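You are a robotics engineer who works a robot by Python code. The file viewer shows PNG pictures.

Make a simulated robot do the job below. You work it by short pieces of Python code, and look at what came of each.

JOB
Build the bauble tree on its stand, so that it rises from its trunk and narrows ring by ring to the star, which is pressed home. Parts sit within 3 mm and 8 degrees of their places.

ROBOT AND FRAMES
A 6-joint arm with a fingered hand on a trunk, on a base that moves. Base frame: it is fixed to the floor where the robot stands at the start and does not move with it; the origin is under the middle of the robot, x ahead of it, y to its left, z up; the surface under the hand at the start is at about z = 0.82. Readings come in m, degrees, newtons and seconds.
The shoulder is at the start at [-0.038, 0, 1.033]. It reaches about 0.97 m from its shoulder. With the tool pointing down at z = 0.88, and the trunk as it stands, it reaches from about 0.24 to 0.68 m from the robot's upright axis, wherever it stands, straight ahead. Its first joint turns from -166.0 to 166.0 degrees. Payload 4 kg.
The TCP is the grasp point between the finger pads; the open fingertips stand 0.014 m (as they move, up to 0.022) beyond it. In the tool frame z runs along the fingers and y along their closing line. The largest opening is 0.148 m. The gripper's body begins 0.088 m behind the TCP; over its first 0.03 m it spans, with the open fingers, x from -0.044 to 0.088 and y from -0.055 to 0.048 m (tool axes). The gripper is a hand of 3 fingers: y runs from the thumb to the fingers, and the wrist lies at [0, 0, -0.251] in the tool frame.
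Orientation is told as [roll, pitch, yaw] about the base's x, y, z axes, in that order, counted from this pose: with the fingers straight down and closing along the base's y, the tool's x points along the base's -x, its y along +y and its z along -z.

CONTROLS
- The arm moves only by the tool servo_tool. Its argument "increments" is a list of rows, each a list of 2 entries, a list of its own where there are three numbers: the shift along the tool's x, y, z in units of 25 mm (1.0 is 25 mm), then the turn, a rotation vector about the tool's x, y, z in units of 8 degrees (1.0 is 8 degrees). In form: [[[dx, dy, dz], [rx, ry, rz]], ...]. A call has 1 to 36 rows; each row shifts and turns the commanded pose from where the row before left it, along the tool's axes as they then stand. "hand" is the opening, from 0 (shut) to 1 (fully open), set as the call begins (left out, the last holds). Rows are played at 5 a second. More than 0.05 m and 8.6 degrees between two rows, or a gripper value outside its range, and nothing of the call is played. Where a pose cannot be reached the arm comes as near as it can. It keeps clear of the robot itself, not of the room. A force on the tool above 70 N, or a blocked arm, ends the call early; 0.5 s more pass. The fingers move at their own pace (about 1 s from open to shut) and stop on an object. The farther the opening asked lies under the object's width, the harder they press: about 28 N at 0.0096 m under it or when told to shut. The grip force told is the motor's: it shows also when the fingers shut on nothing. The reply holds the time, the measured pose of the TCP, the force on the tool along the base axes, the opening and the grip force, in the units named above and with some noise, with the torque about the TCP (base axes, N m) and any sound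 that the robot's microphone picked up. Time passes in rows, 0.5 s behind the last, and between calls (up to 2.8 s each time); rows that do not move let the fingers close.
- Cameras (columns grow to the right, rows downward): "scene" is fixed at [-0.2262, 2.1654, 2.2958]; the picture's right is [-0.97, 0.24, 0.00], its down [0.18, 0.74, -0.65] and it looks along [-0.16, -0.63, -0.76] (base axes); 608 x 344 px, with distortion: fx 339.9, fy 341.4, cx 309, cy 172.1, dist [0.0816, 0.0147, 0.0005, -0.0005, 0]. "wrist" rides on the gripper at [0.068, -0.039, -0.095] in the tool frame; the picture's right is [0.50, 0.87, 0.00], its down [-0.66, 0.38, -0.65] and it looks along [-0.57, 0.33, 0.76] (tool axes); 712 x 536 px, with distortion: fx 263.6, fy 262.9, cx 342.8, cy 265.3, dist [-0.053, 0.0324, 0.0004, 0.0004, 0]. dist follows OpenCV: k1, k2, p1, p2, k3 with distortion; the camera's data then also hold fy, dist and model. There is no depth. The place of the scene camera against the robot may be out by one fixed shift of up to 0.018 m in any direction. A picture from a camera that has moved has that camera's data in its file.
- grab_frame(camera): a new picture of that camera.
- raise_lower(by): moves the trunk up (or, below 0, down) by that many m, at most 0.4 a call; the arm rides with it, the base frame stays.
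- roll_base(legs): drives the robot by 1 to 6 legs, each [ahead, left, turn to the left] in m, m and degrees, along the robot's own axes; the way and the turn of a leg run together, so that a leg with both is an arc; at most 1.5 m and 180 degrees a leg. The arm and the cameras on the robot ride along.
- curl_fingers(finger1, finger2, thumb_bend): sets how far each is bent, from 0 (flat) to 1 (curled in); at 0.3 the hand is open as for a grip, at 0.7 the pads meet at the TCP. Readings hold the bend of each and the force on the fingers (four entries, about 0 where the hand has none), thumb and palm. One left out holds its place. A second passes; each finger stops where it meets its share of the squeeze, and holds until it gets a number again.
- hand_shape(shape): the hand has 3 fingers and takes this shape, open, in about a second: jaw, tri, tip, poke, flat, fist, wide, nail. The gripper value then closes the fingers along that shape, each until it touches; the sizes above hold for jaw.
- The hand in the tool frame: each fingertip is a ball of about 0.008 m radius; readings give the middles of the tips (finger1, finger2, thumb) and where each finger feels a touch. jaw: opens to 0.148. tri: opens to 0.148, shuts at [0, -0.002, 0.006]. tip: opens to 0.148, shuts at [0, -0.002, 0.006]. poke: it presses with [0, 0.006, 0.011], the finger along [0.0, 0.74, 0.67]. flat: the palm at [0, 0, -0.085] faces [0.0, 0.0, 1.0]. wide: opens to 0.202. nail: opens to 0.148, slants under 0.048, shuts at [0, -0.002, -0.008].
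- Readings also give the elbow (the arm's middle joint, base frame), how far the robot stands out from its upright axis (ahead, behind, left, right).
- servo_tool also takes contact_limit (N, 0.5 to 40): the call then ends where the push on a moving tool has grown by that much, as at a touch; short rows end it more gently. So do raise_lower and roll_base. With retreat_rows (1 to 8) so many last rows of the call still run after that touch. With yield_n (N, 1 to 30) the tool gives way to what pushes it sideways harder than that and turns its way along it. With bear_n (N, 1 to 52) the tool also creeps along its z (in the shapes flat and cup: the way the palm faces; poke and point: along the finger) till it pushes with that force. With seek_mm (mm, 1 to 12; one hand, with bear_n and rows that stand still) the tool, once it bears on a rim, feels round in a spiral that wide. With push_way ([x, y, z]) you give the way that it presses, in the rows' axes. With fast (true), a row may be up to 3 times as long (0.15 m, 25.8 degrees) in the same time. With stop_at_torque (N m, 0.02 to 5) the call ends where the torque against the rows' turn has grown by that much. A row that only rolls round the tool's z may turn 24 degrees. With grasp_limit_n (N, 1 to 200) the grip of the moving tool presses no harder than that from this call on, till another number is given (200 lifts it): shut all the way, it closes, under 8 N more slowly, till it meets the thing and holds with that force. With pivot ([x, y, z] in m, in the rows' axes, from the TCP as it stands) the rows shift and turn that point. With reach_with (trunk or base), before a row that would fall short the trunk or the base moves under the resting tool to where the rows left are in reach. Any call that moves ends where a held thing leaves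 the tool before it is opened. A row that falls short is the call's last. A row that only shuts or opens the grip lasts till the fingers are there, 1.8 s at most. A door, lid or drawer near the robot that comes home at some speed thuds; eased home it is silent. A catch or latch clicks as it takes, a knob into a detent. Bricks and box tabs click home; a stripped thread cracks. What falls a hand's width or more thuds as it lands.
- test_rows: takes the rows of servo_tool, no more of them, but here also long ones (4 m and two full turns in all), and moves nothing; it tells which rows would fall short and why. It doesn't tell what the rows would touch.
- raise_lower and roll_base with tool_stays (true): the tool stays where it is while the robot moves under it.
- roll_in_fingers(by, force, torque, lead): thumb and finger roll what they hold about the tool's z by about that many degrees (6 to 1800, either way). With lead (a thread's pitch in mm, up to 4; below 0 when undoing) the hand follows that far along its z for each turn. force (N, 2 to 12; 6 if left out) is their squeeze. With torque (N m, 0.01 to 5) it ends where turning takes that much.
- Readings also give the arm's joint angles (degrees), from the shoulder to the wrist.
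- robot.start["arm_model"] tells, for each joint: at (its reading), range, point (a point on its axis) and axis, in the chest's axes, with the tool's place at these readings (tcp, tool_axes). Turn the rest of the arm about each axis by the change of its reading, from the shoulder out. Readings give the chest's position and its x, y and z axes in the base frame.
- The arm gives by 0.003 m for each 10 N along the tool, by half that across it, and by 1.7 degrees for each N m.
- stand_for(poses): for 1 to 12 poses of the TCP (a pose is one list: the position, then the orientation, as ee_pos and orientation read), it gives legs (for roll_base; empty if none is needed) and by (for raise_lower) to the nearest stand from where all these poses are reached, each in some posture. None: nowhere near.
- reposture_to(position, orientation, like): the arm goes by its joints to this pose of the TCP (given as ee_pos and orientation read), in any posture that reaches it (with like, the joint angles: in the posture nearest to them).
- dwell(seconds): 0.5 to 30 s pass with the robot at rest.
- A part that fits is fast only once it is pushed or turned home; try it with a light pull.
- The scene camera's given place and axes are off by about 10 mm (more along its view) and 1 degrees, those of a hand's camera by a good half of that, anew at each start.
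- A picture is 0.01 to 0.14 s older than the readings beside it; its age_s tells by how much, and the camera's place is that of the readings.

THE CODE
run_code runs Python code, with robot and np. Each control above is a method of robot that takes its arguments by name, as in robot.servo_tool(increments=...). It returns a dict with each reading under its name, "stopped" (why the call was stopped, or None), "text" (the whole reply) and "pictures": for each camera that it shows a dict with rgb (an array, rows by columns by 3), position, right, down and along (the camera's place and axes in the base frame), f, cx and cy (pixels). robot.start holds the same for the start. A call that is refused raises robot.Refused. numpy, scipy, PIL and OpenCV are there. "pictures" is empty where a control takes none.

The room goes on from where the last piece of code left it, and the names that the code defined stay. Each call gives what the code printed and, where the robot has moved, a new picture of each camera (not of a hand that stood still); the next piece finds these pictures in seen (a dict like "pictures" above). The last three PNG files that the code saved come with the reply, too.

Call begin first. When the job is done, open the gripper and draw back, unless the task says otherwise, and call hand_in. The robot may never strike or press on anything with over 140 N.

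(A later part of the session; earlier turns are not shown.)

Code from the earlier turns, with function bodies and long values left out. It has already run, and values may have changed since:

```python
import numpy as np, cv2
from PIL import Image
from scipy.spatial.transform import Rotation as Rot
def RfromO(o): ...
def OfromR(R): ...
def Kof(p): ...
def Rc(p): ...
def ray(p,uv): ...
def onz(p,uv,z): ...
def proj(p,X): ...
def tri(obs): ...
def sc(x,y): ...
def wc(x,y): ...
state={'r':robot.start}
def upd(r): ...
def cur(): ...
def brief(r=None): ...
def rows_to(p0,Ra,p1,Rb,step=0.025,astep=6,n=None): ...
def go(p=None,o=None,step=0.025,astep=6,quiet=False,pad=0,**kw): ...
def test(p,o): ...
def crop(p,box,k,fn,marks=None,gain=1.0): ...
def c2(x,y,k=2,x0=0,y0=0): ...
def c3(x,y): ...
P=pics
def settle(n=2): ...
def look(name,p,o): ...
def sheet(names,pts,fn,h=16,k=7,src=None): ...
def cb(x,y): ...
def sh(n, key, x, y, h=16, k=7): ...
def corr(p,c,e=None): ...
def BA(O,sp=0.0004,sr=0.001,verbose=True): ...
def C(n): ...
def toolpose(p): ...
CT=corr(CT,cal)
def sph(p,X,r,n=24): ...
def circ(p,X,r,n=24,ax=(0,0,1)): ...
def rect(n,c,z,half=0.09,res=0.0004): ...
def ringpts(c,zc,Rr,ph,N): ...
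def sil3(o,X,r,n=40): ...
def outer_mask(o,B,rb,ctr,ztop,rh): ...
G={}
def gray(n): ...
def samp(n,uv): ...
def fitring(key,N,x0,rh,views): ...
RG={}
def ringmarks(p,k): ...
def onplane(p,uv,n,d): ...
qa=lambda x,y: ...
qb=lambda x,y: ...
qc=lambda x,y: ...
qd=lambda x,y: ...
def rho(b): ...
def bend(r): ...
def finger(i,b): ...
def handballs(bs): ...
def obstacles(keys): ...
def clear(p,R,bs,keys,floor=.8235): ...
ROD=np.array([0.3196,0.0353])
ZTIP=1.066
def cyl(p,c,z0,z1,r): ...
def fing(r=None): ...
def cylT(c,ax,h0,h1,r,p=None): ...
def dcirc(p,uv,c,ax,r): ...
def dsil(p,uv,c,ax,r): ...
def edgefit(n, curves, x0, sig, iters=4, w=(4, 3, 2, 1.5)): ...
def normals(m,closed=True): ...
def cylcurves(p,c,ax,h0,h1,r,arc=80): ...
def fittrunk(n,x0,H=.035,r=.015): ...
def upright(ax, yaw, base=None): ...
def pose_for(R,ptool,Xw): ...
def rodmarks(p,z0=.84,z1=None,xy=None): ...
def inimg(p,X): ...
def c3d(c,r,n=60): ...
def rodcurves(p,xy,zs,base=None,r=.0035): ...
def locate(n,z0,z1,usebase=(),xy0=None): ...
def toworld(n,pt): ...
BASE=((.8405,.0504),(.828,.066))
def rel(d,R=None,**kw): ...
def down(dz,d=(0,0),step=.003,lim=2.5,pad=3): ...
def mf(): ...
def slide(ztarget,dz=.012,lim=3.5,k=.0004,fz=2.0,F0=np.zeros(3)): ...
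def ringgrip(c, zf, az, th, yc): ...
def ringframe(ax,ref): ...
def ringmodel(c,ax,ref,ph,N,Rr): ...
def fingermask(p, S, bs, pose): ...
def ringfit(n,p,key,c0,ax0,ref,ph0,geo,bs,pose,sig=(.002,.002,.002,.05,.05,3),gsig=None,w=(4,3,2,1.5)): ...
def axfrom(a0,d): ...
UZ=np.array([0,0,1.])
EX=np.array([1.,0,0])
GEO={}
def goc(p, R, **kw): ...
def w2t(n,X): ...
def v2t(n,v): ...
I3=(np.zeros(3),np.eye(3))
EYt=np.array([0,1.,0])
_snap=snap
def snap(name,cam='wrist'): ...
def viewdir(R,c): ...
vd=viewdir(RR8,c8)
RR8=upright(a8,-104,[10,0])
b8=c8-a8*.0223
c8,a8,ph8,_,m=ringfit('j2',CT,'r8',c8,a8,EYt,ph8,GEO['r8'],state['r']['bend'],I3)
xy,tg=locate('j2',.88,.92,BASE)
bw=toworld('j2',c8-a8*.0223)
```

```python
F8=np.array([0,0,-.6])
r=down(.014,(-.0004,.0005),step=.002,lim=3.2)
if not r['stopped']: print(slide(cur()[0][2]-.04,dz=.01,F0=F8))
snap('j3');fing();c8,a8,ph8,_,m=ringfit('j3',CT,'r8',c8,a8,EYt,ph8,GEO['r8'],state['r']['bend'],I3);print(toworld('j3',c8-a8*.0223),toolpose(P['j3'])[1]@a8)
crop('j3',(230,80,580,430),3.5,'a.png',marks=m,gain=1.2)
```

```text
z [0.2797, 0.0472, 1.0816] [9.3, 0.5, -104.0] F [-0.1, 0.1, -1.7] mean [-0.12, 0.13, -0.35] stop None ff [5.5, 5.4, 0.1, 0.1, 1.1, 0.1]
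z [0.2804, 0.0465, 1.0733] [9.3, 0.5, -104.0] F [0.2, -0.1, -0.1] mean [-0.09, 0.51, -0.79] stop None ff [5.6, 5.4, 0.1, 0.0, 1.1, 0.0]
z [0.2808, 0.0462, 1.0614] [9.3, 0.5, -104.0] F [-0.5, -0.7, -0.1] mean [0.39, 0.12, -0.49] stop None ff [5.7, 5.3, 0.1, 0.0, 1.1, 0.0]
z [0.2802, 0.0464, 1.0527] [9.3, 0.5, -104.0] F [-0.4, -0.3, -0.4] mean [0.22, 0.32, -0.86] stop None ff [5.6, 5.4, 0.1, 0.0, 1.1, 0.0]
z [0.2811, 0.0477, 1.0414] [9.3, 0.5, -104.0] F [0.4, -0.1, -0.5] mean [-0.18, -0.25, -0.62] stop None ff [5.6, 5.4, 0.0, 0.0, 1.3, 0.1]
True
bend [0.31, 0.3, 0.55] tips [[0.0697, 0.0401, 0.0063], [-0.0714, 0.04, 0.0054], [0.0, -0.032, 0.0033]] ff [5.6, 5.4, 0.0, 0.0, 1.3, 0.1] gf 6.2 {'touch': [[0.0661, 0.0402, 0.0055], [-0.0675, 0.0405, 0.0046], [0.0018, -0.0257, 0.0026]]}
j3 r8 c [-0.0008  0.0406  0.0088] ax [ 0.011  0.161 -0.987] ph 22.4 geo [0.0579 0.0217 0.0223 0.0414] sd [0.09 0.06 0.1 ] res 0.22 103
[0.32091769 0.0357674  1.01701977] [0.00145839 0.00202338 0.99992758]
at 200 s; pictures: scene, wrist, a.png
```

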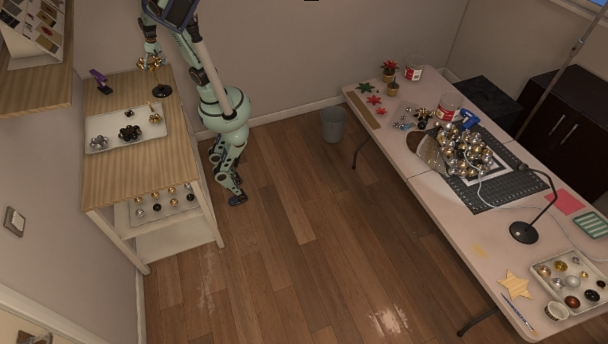

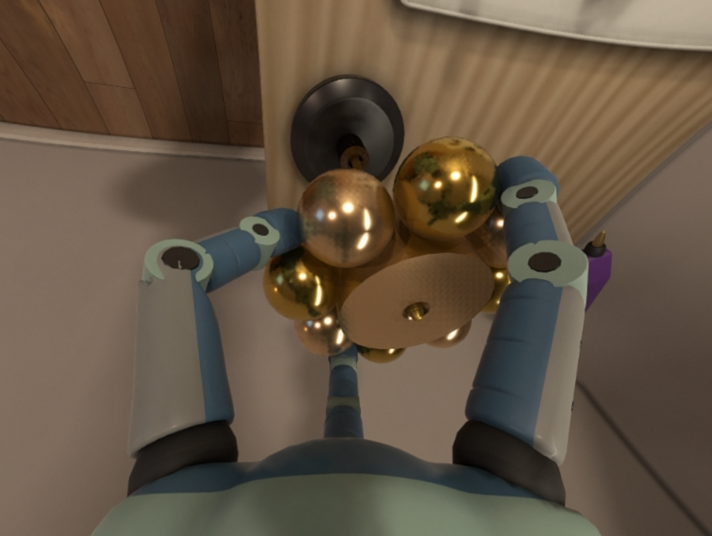

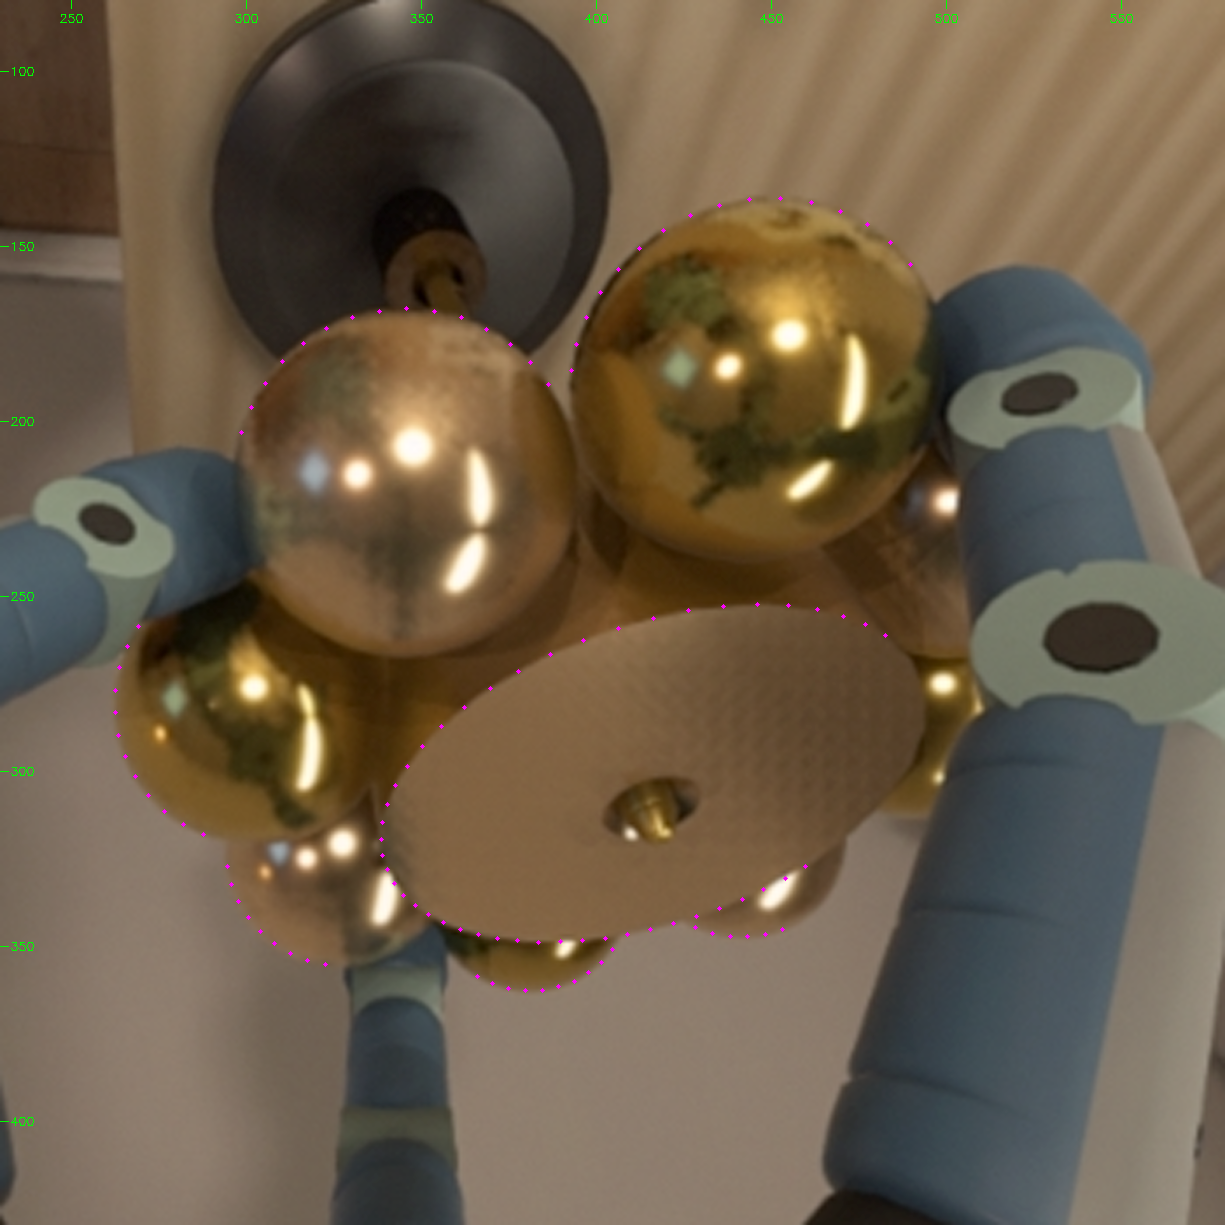

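```python
p,R=cur();R2=R@Rot.from_euler('x',-1.0,degrees=True).as_matrix();go(p+R@c8-R2@c8,R2,pad=3);print(mf())
ok=slide(.985,dz=.014,F0=F8,lim=3.2);snap('j4')
if ok: ok=slide(.94,dz=.008,F0=F8,lim=3.2)
print(ok);snap('j5');fing()
a=crop('j4',(300,230,620,536),2.4,None,gain=1.4);b=crop('j5',(300,230,620,536),2.4,None,gain=1.4);Image.fromarray(np.hstack([a,b])).save('a.png')
```

```text
t 200.7 pos [0.2811, 0.0475, 1.0414] ori [10.2, 0.6, -104.0] F [-0.6, 0.9, -0.5] T [-0.01, 0.07, 0.03] open 0.085 gf 6.2 stop None
[-0.45  0.28 -0.57]
z [0.2795, 0.0465, 1.028] [10.2, 0.6, -104.0] F [-0.3, 0.9, -0.5] mean [0.06, -0.17, -0.51] stop None ff [5.6, 5.4, 0.0, 0.0, 1.2, 0.1]
z [0.2805, 0.0466, 1.0131] [10.2, 0.6, -104.0] F [0.0, 0.0, -0.7] mean [-0.35, -0.03, -0.93] stop None ff [5.7, 5.5, 0.0, 0.0, 1.1, 0.1]
z [0.2798, 0.0478, 0.9995] [10.2, 0.6, -104.0] F [0.4, 0.7, -0.3] mean [0.05, 0.24, -0.54] stop None ff [5.6, 5.4, 0.0, 0.1, 1.2, 0.0]
z [0.2794, 0.0465, 0.9872] [10.2, 0.6, -104.1] F [-1.3, -2.2, -1.2] mean [-0.96, -1.36, -0.35] stop None ff [4.3, 6.6, 0.0, 0.0, 2.4, 0.0]
z [0.2794, 0.0472, 0.9842] [10.2, 0.7, -104.1] F [-1.1, -1.0, 0.3] mean [-0.92, -1.03, -0.34] stop None ff [4.8, 6.6, 0.1, 0.0, 2.4, 0.0]
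z [0.2803, 0.0457, 0.9759] [10.2, 0.6, -104.0] F [-1.0, 1.5, -0.8] mean [0.07, -0.21, -0.41] stop None ff [5.0, 6.3, 0.0, 0.1, 2.4, 0.0]
z [0.2803, 0.0459, 0.9681] [10.2, 0.6, -104.0] F [-1.3, -0.7, -0.1] mean [-0.48, -0.49, -0.64] stop None ff [4.9, 6.2, 0.1, 0.0, 2.5, 0.0]
z [0.2791, 0.0468, 0.96] [10.2, 0.7, -104.0] F [-0.3, -0.9, -0.3] mean [-0.37, -0.69, -0.39] stop None ff [4.7, 6.2, 0.1, 0.0, 2.6, 0.1]
z [0.2807, 0.0458, 0.9521] [10.2, 0.6, -104.0] F [-0.1, 0.9, -0.7] mean [0.11, -0.39, -0.55] stop None ff [5.1, 6.1, 0.1, 0.1, 2.5, 0.0]
z [0.2788, 0.0465, 0.9431] [10.2, 0.6, -104.0] F [0.5, -0.1, 0.3] mean [0.27, -0.13, -0.68] stop None ff [4.9, 6.1, 0.1, 0.0, 2.7, 0.1]
z [0.28, 0.0459, 0.9411] [10.2, 0.6, -104.0] F [0.3, 1.0, -0.6] mean [0.06, 0.04, -0.63] stop None ff [4.9, 6.2, 0.0, 0.0, 2.7, 0.0]
z [0.2792, 0.0469, 0.9396] [10.2, 0.6, -104.0] F [-0.4, 0.2, 0.0] mean [0.03, 0.04, -0.49] stop None ff [5.0, 6.0, 0.0, 0.0, 2.7, 0.0]
True
bend [0.3, 0.31, 0.57] tips [[0.0708, 0.0395, 0.0057], [-0.0685, 0.0419, 0.0063], [0.0, -0.0289, 0.0034]] ff [5.0, 6.0, 0.0, 0.0, 2.7, 0.0] gf 6.9 {'touch': [[0.0674, 0.0387, 0.0048], [-0.0658, 0.0407, 0.0035], [-0.0005, -0.0248, 0.0029]]}
at 217 s; pictures: scene, wrist, a.png
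```

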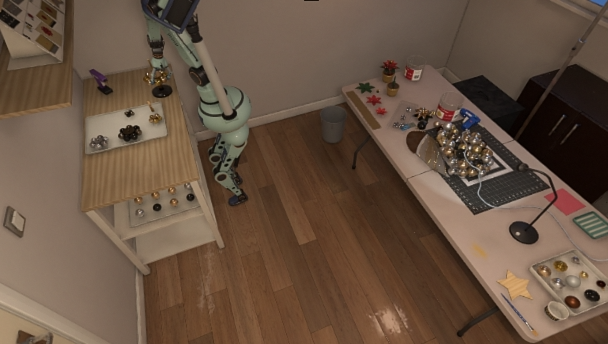

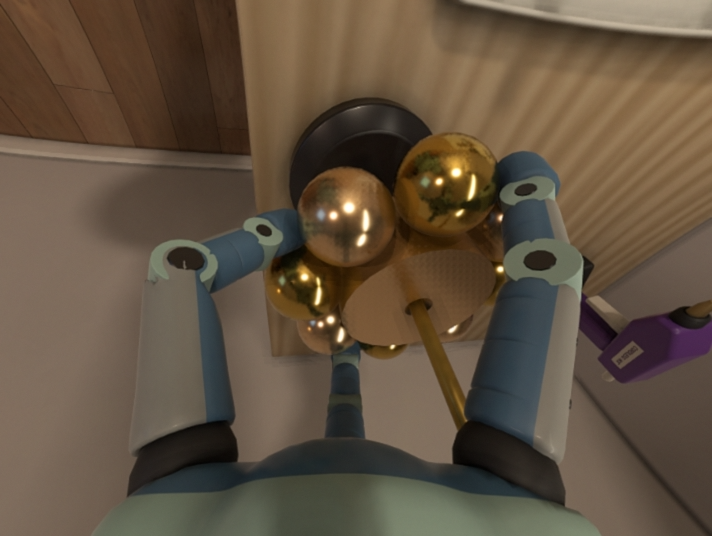

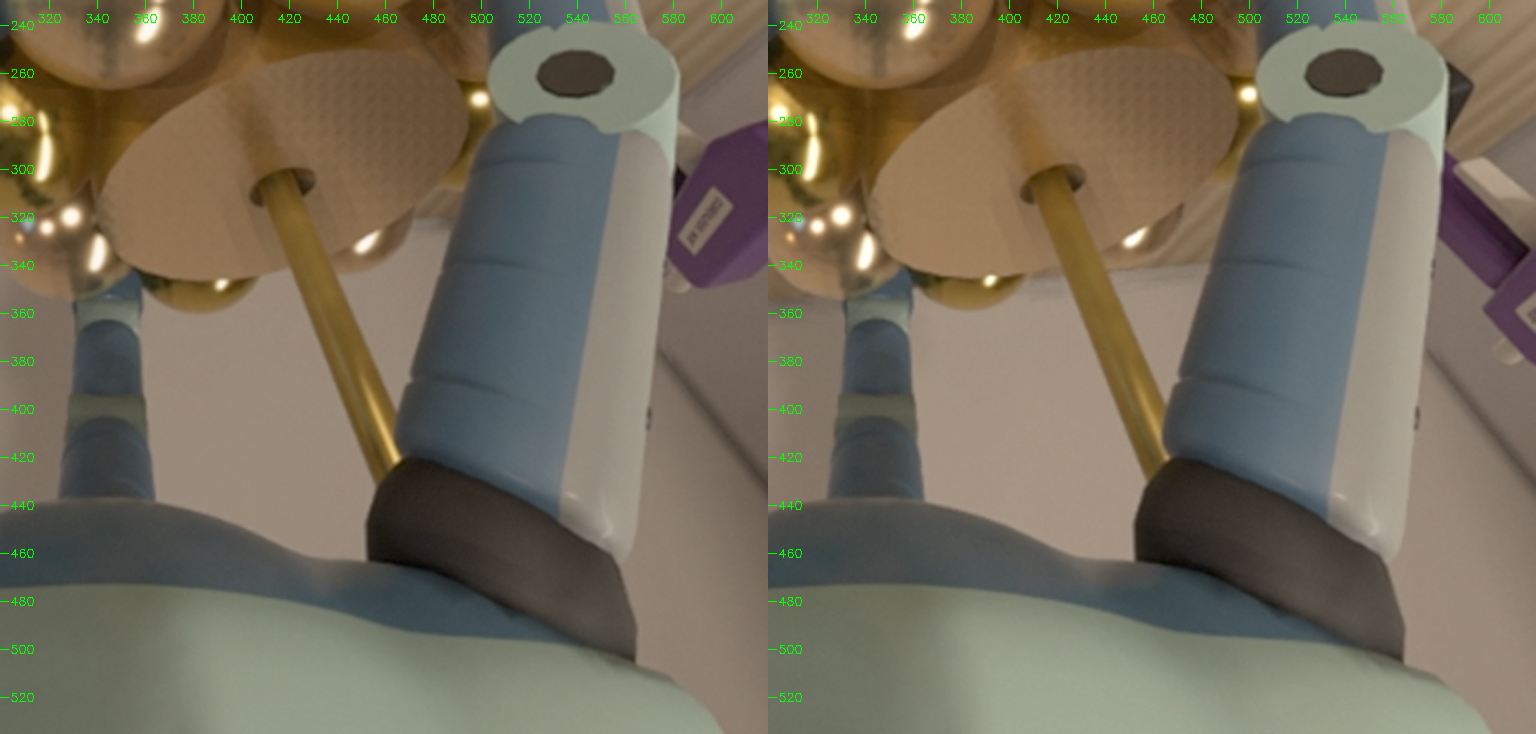

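```python
def touchdown(maxd,F0,thr=1.3,step=.002):
    z0=cur()[0][2]
    while z0-cur()[0][2]<maxd:
        r=down(step,step=step,lim=4,pad=4)
        if r['stopped']: settle(4)
        if (mf()-F0)[2]>thr: return True
    return False
ok=slide(.906,dz=.012,F0=F8,lim=3.2);print(ok)
print(touchdown(.012,F8));snap('j6')
c8,a8,ph8,_,m=ringfit('j6',CT,'r8',c8,a8,EYt,ph8,GEO['r8'],state['r']['bend'],I3);print(toworld('j6',c8-a8*.0223),toolpose(P['j6'])[1]@a8)
```

```text
z [0.2794, 0.0455, 0.9281] [10.2, 0.7, -104.0] F [0.0, -0.8, -0.8] mean [-0.46, -0.27, -0.62] stop None ff [4.8, 6.1, 0.0, 0.1, 2.7, 0.0]
z [0.2794, 0.0456, 0.9167] [10.2, 0.6, -104.0] F [-0.8, -0.1, -1.4] mean [-0.39, -0.17, -0.49] stop None ff [4.7, 6.0, 0.0, 0.0, 2.8, 0.1]
z [0.2788, 0.0459, 0.9068] [10.3, 0.6, -104.1] F [-4.5, -2.9, -0.7] mean [-0.15, -0.51, -0.47] stop stopped in row 6: the held thing left the tool; the commanded pose is now the measured one ff [1.3, 4.8, 0.0, 0.0, 3.4, 0.1]
  rest [-2.01 -0.47  0.52]
True
z [0.2816, 0.0469, 0.905] [10.4, 0.6, -104.0] F [-0.8, 0.3, 2.4] mean [-0.12, 0.15, 2.39] stop None ff [2.1, 4.2, 0.1, 0.1, 3.2, 0.0]
True
j6 r8 c [-0.0008  0.0386  0.0108] ax [ 0.029  0.196 -0.98 ] ph 21.8 geo [0.0579 0.0217 0.0223 0.0414] sd [0.06 0.05 0.08] res 0.17 88
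[0.31954696 0.03440618 0.87898852] [0.02129347 0.01462425 0.99961831]
at 224 s; pictures: scene, wrist
```

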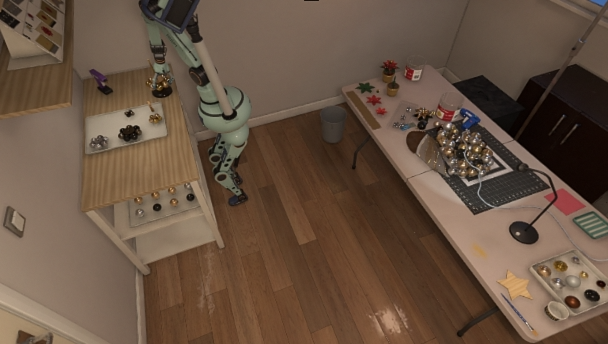

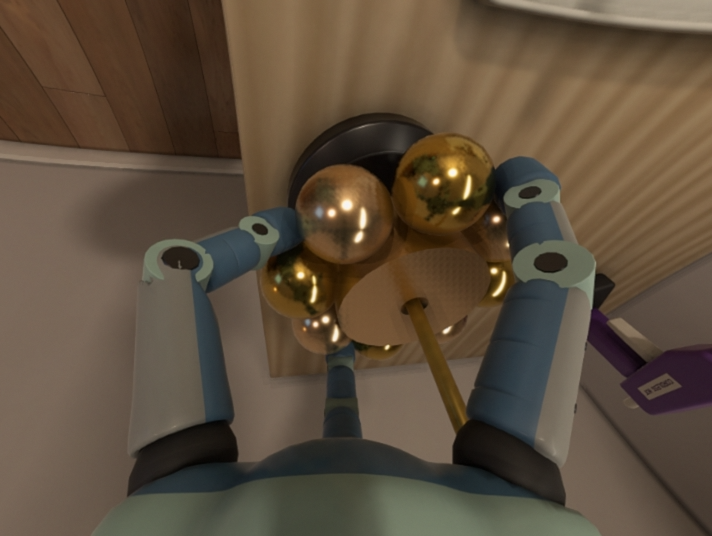

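```python
r=upd(robot.curl_fingers(finger1=.17,finger2=.17,thumb_bend=.47));fing();print(mf(),r['text'].split('\n')[-1])
r=upd(robot.curl_fingers(finger1=.17,finger2=.17,thumb_bend=.47));fing();print(mf());snap('j7')
c8,a8,ph8,_,m=ringfit('j7',CT,'r8',c8,a8,EYt,ph8,GEO['r8'],state['r']['bend'],I3,w=(7,4,2,1.5));print(toworld('j7',c8-a8*.0223),toolpose(P['j7'])[1]@a8)
crop('j7',(230,80,580,430),3.5,'a.png',marks=m,gain=1.2)
```

```text
bend [0.17, 0.17, 0.42] tips [[0.0839, 0.0481, -0.0024], [-0.0842, 0.0489, -0.0018], [0.0002, -0.0447, 0.0041]] ff [0.0, 0.0, 0.0, 0.0, 0.0, 0.0] gf 0.1 {}
[-0.03 -0.06  0.5 ] chest axes: [[0.9833, 0.1349, -0.1223], [-0.1359, 0.9907, 0.0], [0.1212, 0.0166, 0.9925]]
bend [0.17, 0.17, 0.44] tips [[0.0839, 0.0481, -0.0024], [-0.0842, 0.0489, -0.0018], [-0.0002, -0.0431, 0.0031]] ff [0.0, 0.0, 0.1, 0.0, 0.0, 0.0] gf 0.1 {}
[-0.04 -0.14  0.02]
j7 r8 c [-0.001   0.0386  0.0099] ax [ 0.006  0.186 -0.983] ph 22.1 geo [0.0579 0.0217 0.0223 0.0414] sd [0.05 0.05 0.07] res 0.23 124
[0.3189006 0.0354905 0.8786909] [ 0.00636643 -0.00533746  0.99998696]
at 226 s; pictures: scene, wrist, a.png
```

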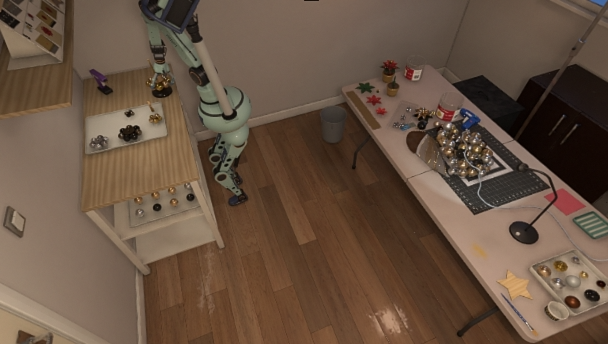

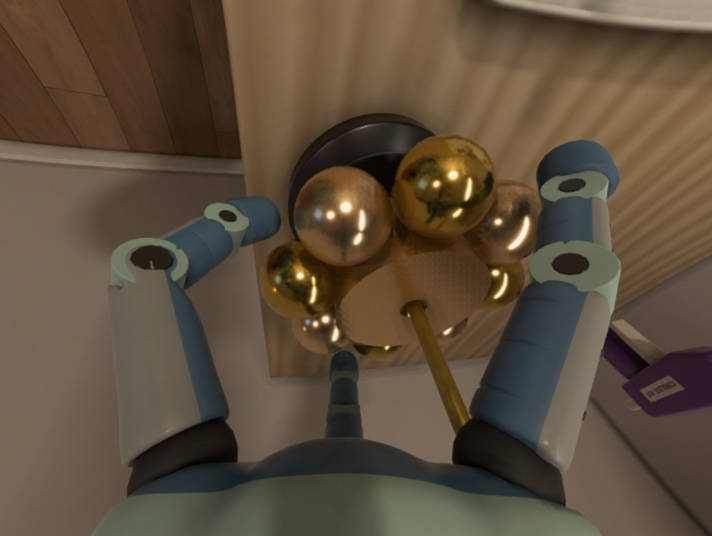

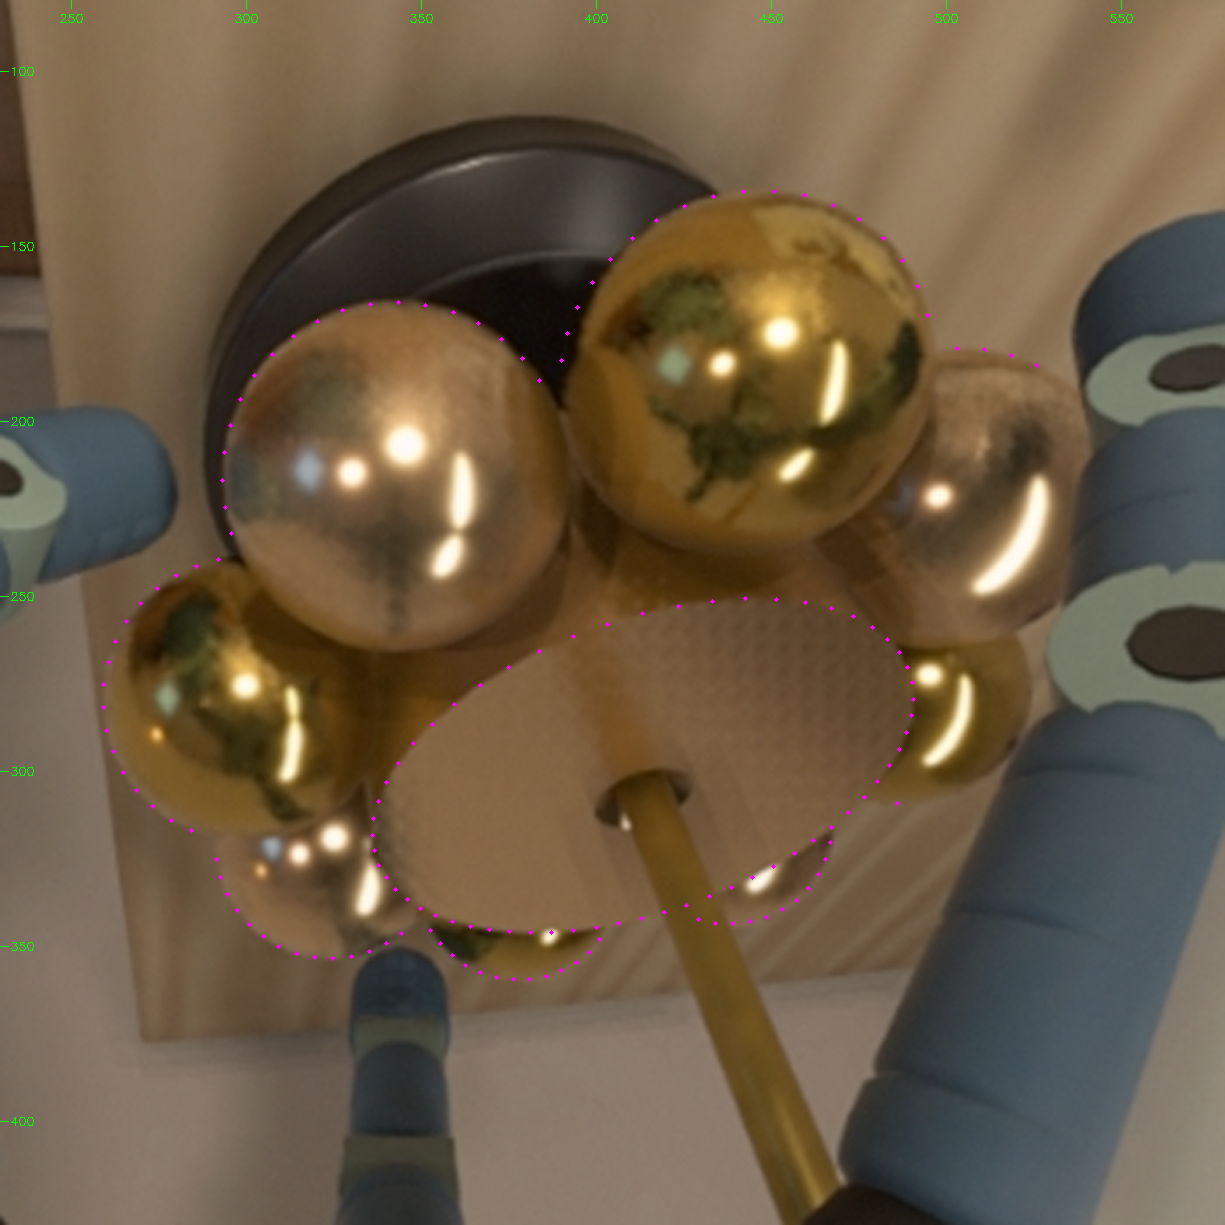

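```python
p,R=cur();yt=R[:,1].copy();yt[2]=0;yt/=np.linalg.norm(yt)
rel(-yt*.005+[0,0,.04],step=.006,contact_limit=4);fing()
rel(-yt*.02+[0,0,.15],step=.02);snap('j8')
print(state['r']['joint angles'])
crop('j8',(230,30,580,380),3.5,'a.png',gain=1.2)
```

```text
t 228.0 pos [0.2757, 0.0479, 0.9429] ori [10.2, 0.6, -104.1] F [-0.9, 0.2, 0.2] T [0.04, 0.0, -0.02] open 0.1094 gf 0.1 stop None
bend [0.17, 0.17, 0.44] tips [[0.0839, 0.0481, -0.0024], [-0.0842, 0.0489, -0.0018], [-0.0002, -0.0431, 0.0031]] ff [0.1, 0.0, 0.0, 0.1, 0.0, 0.1] gf 0.1 {}
t 230.2 pos [0.2554, 0.0523, 1.0927] ori [10.2, 0.6, -104.1] F [-0.5, 1.3, 0.6] T [-0.02, 0.01, 0.02] open 0.1094 gf 0.0 stop None
[63.8, 1.5, 0.0, 119.8, 17.8, 49.5, -52.2]
at 230 s; pictures: scene, wrist, a.png
```

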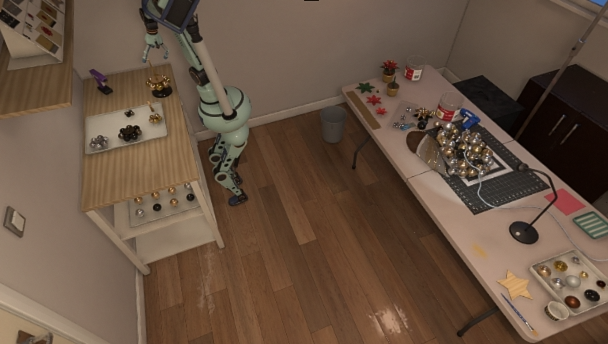

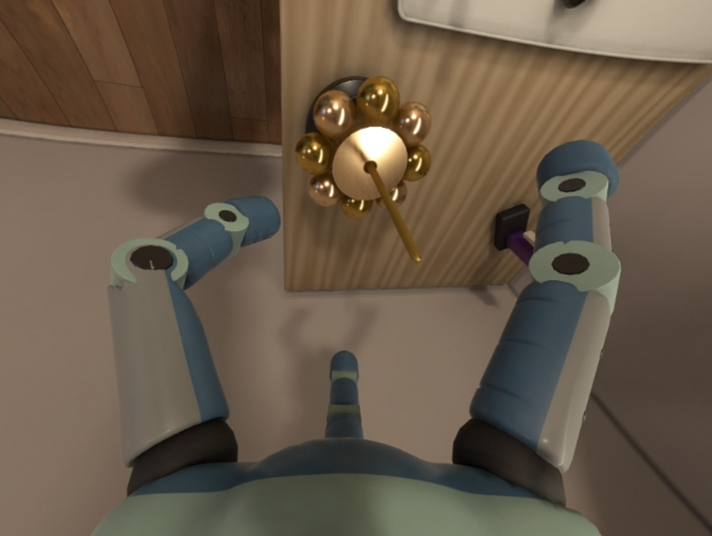

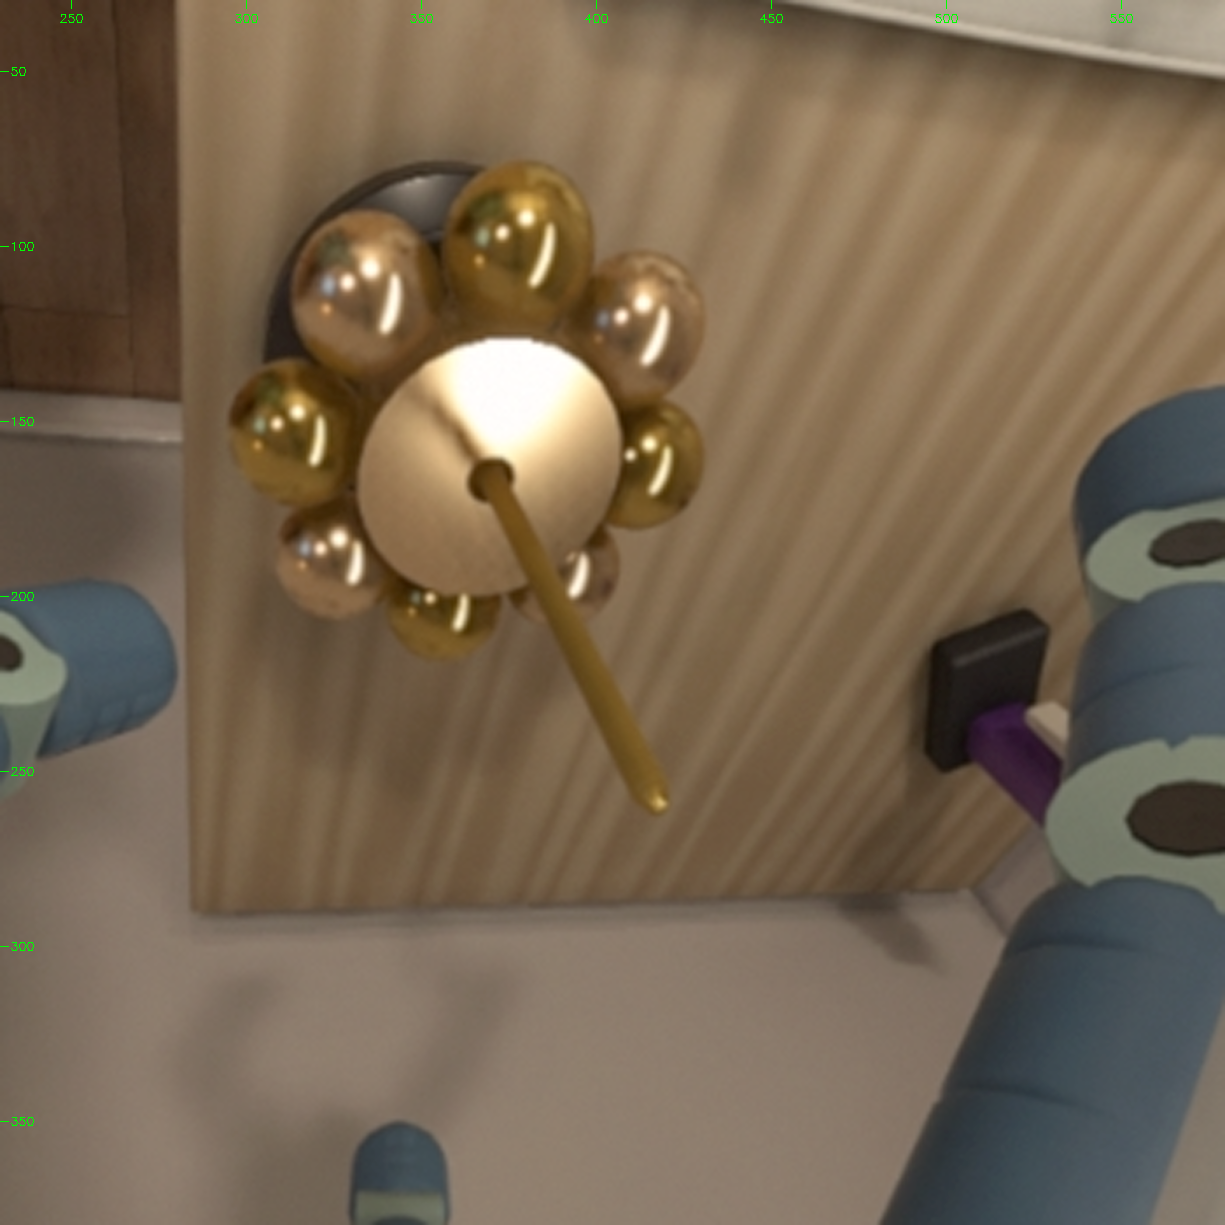

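```python
c,ax,ph,_,m=ringfit('j8',C('j8'),'r8',np.r_[ROD,.901],UZ,EX,8.5,GEO['r8'],state['r']['bend'],toolpose(P['j8']));print(onz(C('j8'),c2(659,803,3.5,230,30),ZTIP-.002))
go([0.29,0.22,1.10],[0,0,-90],step=.025,quiet=True)
def plan7():
    x=RG['r7'];az=x[5]+4*360/7-180
    R=RfromO([0,0,az-90])@Rot.from_euler('x',-7,degrees=True).as_matrix()
    return np.r_[x[:3]]-R@np.array([0,.0465,.0075]),R
p7,R7=plan7();print(p7,OfromR(R7),clear(p7,R7,(.25,.25,.54),['r7','r5','r6','r4']))
go([0.42,0.38,1.0],R7,step=.025,quiet=True)
for i in range(2): r=upd(robot.curl_fingers(finger1=.25,finger2=.25,thumb_bend=.52))
fing()
look('m1',p7+[0,0,.07],R7)
c,ax,ph,GEO['r7'],m=ringfit('m1',C('m1'),'r7',RG['r7'][:3],UZ,EX,RG['r7'][5],[.0455,.019,.0195,.031],state['r']['bend'],toolpose(P['m1']),sig=(.002,.002,.0003,.003,.003,3),gsig=(.001,.001,.002,.002))
crop('m1',(230,30,580,380),3.5,'a.png',marks=m,gain=1.4)
```

```text
j8 r8 c [0.319  0.0357 0.8985] ax [ 0.003 -0.006  1.   ] ph 7.9 geo [0.0579 0.0217 0.0223 0.0414] sd [0.11 0.1  0.24] res 0.19 204
[0.32168076 0.03411748 1.064     ]
[0.45092202 0.40038908 0.84522021] [  7.           0.         -43.64692155] [(('f3', 'floor'), 2.1), (('f1', 'r7'), 6.2), (('f2', 'r7'), 6.2), (('f3', 'r7'), 10.8), (('f1', 'floor'), 15.1), (('f2', 'floor'), 15.1)]
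bend [0.25, 0.25, 0.52] tips [[0.0767, 0.0439, 0.003], [-0.0757, 0.0441, 0.003], [0.0012, -0.037, 0.0045]] ff [0.0, 0.1, 0.0, 0.1, 0.0, 0.0] gf 0.0 {}
m1 [0.4493, 0.4003, 0.9157] [7.2, 0.6, -43.8] [5.7, 24.6, 0.0, 115.7, 12.8, 28.5, -54.9]
m1 r7 c [0.4841 0.4342 0.8435] ax [ 0.002 -0.002  1.   ] ph 20.3 geo [0.0467 0.0191 0.02   0.0314] sd [0.23 0.06 0.3 ] res 0.13 181
at 238 s; pictures: scene, wrist, a.png
```

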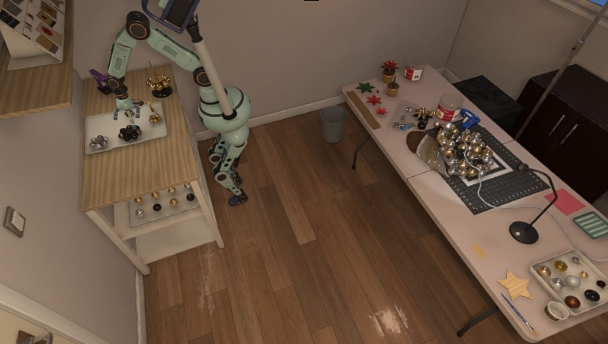

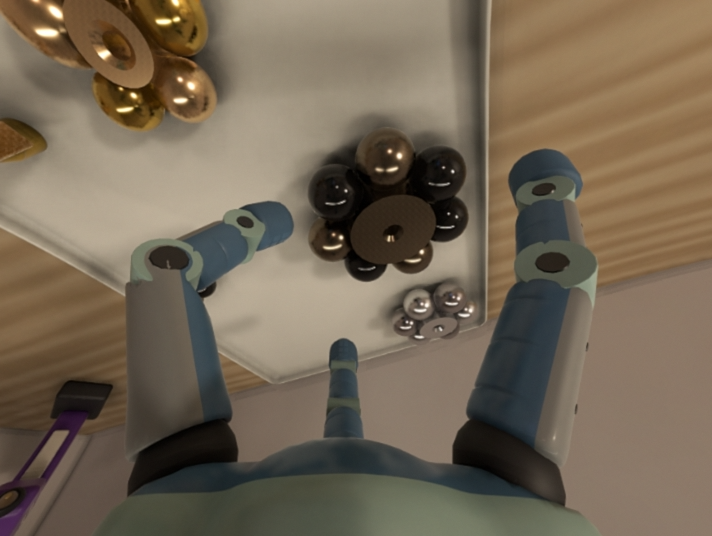

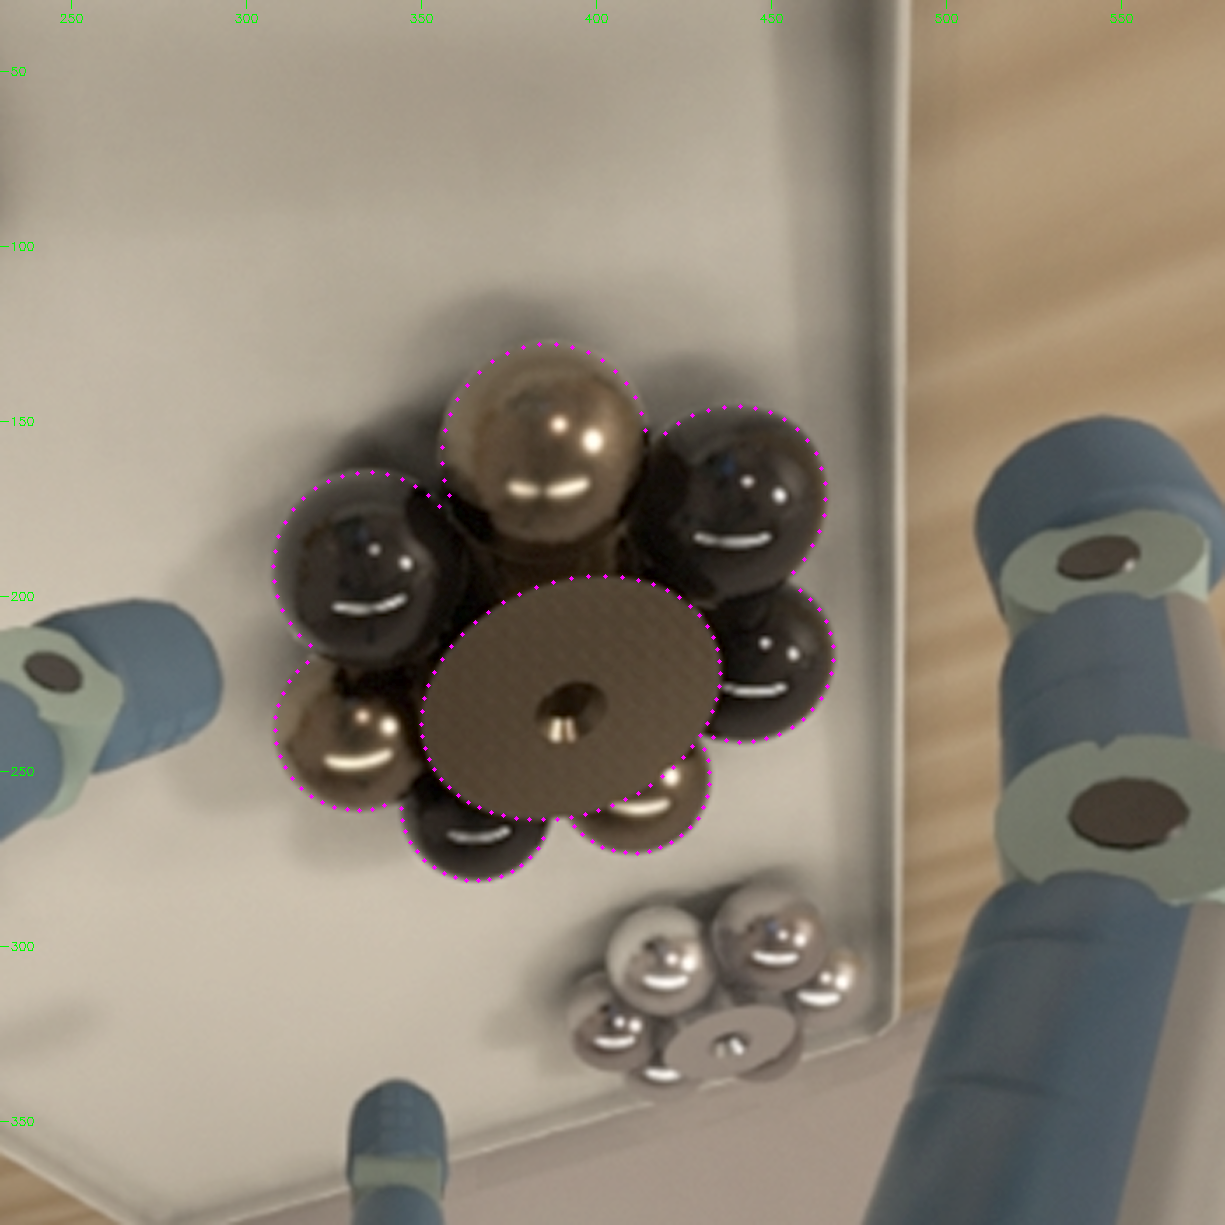

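```python
RG['r7']=np.r_[c[:2],.8437,GEO['r7'][:2],ph];p7,R7=plan7()
goc(p7+[0,0,.03],R7,step=.012,contact_limit=4,pad=1)
r=goc(p7+[0,0,.002],R7,step=.004,contact_limit=3.5,pad=3);fing();print(mf());snap('m2')
ph7=180.
c7,a7,ph7,_,m=ringfit('m2',CT,'r7',w2t('m2',RG['r7'][:3]),v2t('m2',UZ),EYt,ph7,GEO['r7'],state['r']['bend'],I3)
p,R=cur();d=c7-np.array([0,.047,.007]);rel(R@d,step=.002,pad=3);snap('m3');print(mf())
c7,a7,ph7,_,m=ringfit('m3',CT,'r7',c7-d,a7,EYt,ph7,GEO['r7'],state['r']['bend'],I3)
crop('m3',(230,130,580,430),4,'a.png',marks=m,gain=1.4)
```

```text
t 239.8 pos [0.4521, 0.4001, 0.875] ori [7.2, 0.0, -43.5] F [-0.6, 0.1, 0.1] T [0.0, -0.01, 0.0] open 0.0964 gf 0.0 stop None
t 242.0 pos [0.4522, 0.4013, 0.8478] ori [6.8, -0.2, -43.9] F [-0.9, -0.2, -0.1] T [-0.01, -0.03, 0.0] open 0.0964 gf 0.1 stop None
bend [0.25, 0.25, 0.52] tips [[0.0767, 0.0439, 0.003], [-0.0757, 0.0441, 0.003], [0.0012, -0.037, 0.0045]] ff [0.1, 0.0, 0.0, 0.0, 0.0, 0.0] gf 0.1 {}
[ 0.01  0.02 -0.2 ]
m2 r7 c [0.0012 0.0467 0.009 ] ax [-0.011  0.117 -0.993] ph 179.8 geo [0.0467 0.0191 0.02   0.0314] sd [0.09 0.08 0.11] res 0.28 124
t 243.1 pos [0.45, 0.4016, 0.8454] ori [6.8, -0.2, -43.9] F [1.0, 0.0, 0.1] T [-0.04, -0.03, 0.01] open 0.0964 gf 0.0 stop None
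[ 0.04 -0.23  0.43]
m3 r7 c [-0.0001  0.0472  0.0066] ax [-0.009  0.118 -0.993] ph 179.8 geo [0.0467 0.0191 0.02   0.0314] sd [0.09 0.07 0.12] res 0.26 126
at 243 s; pictures: scene, wrist, a.png
```

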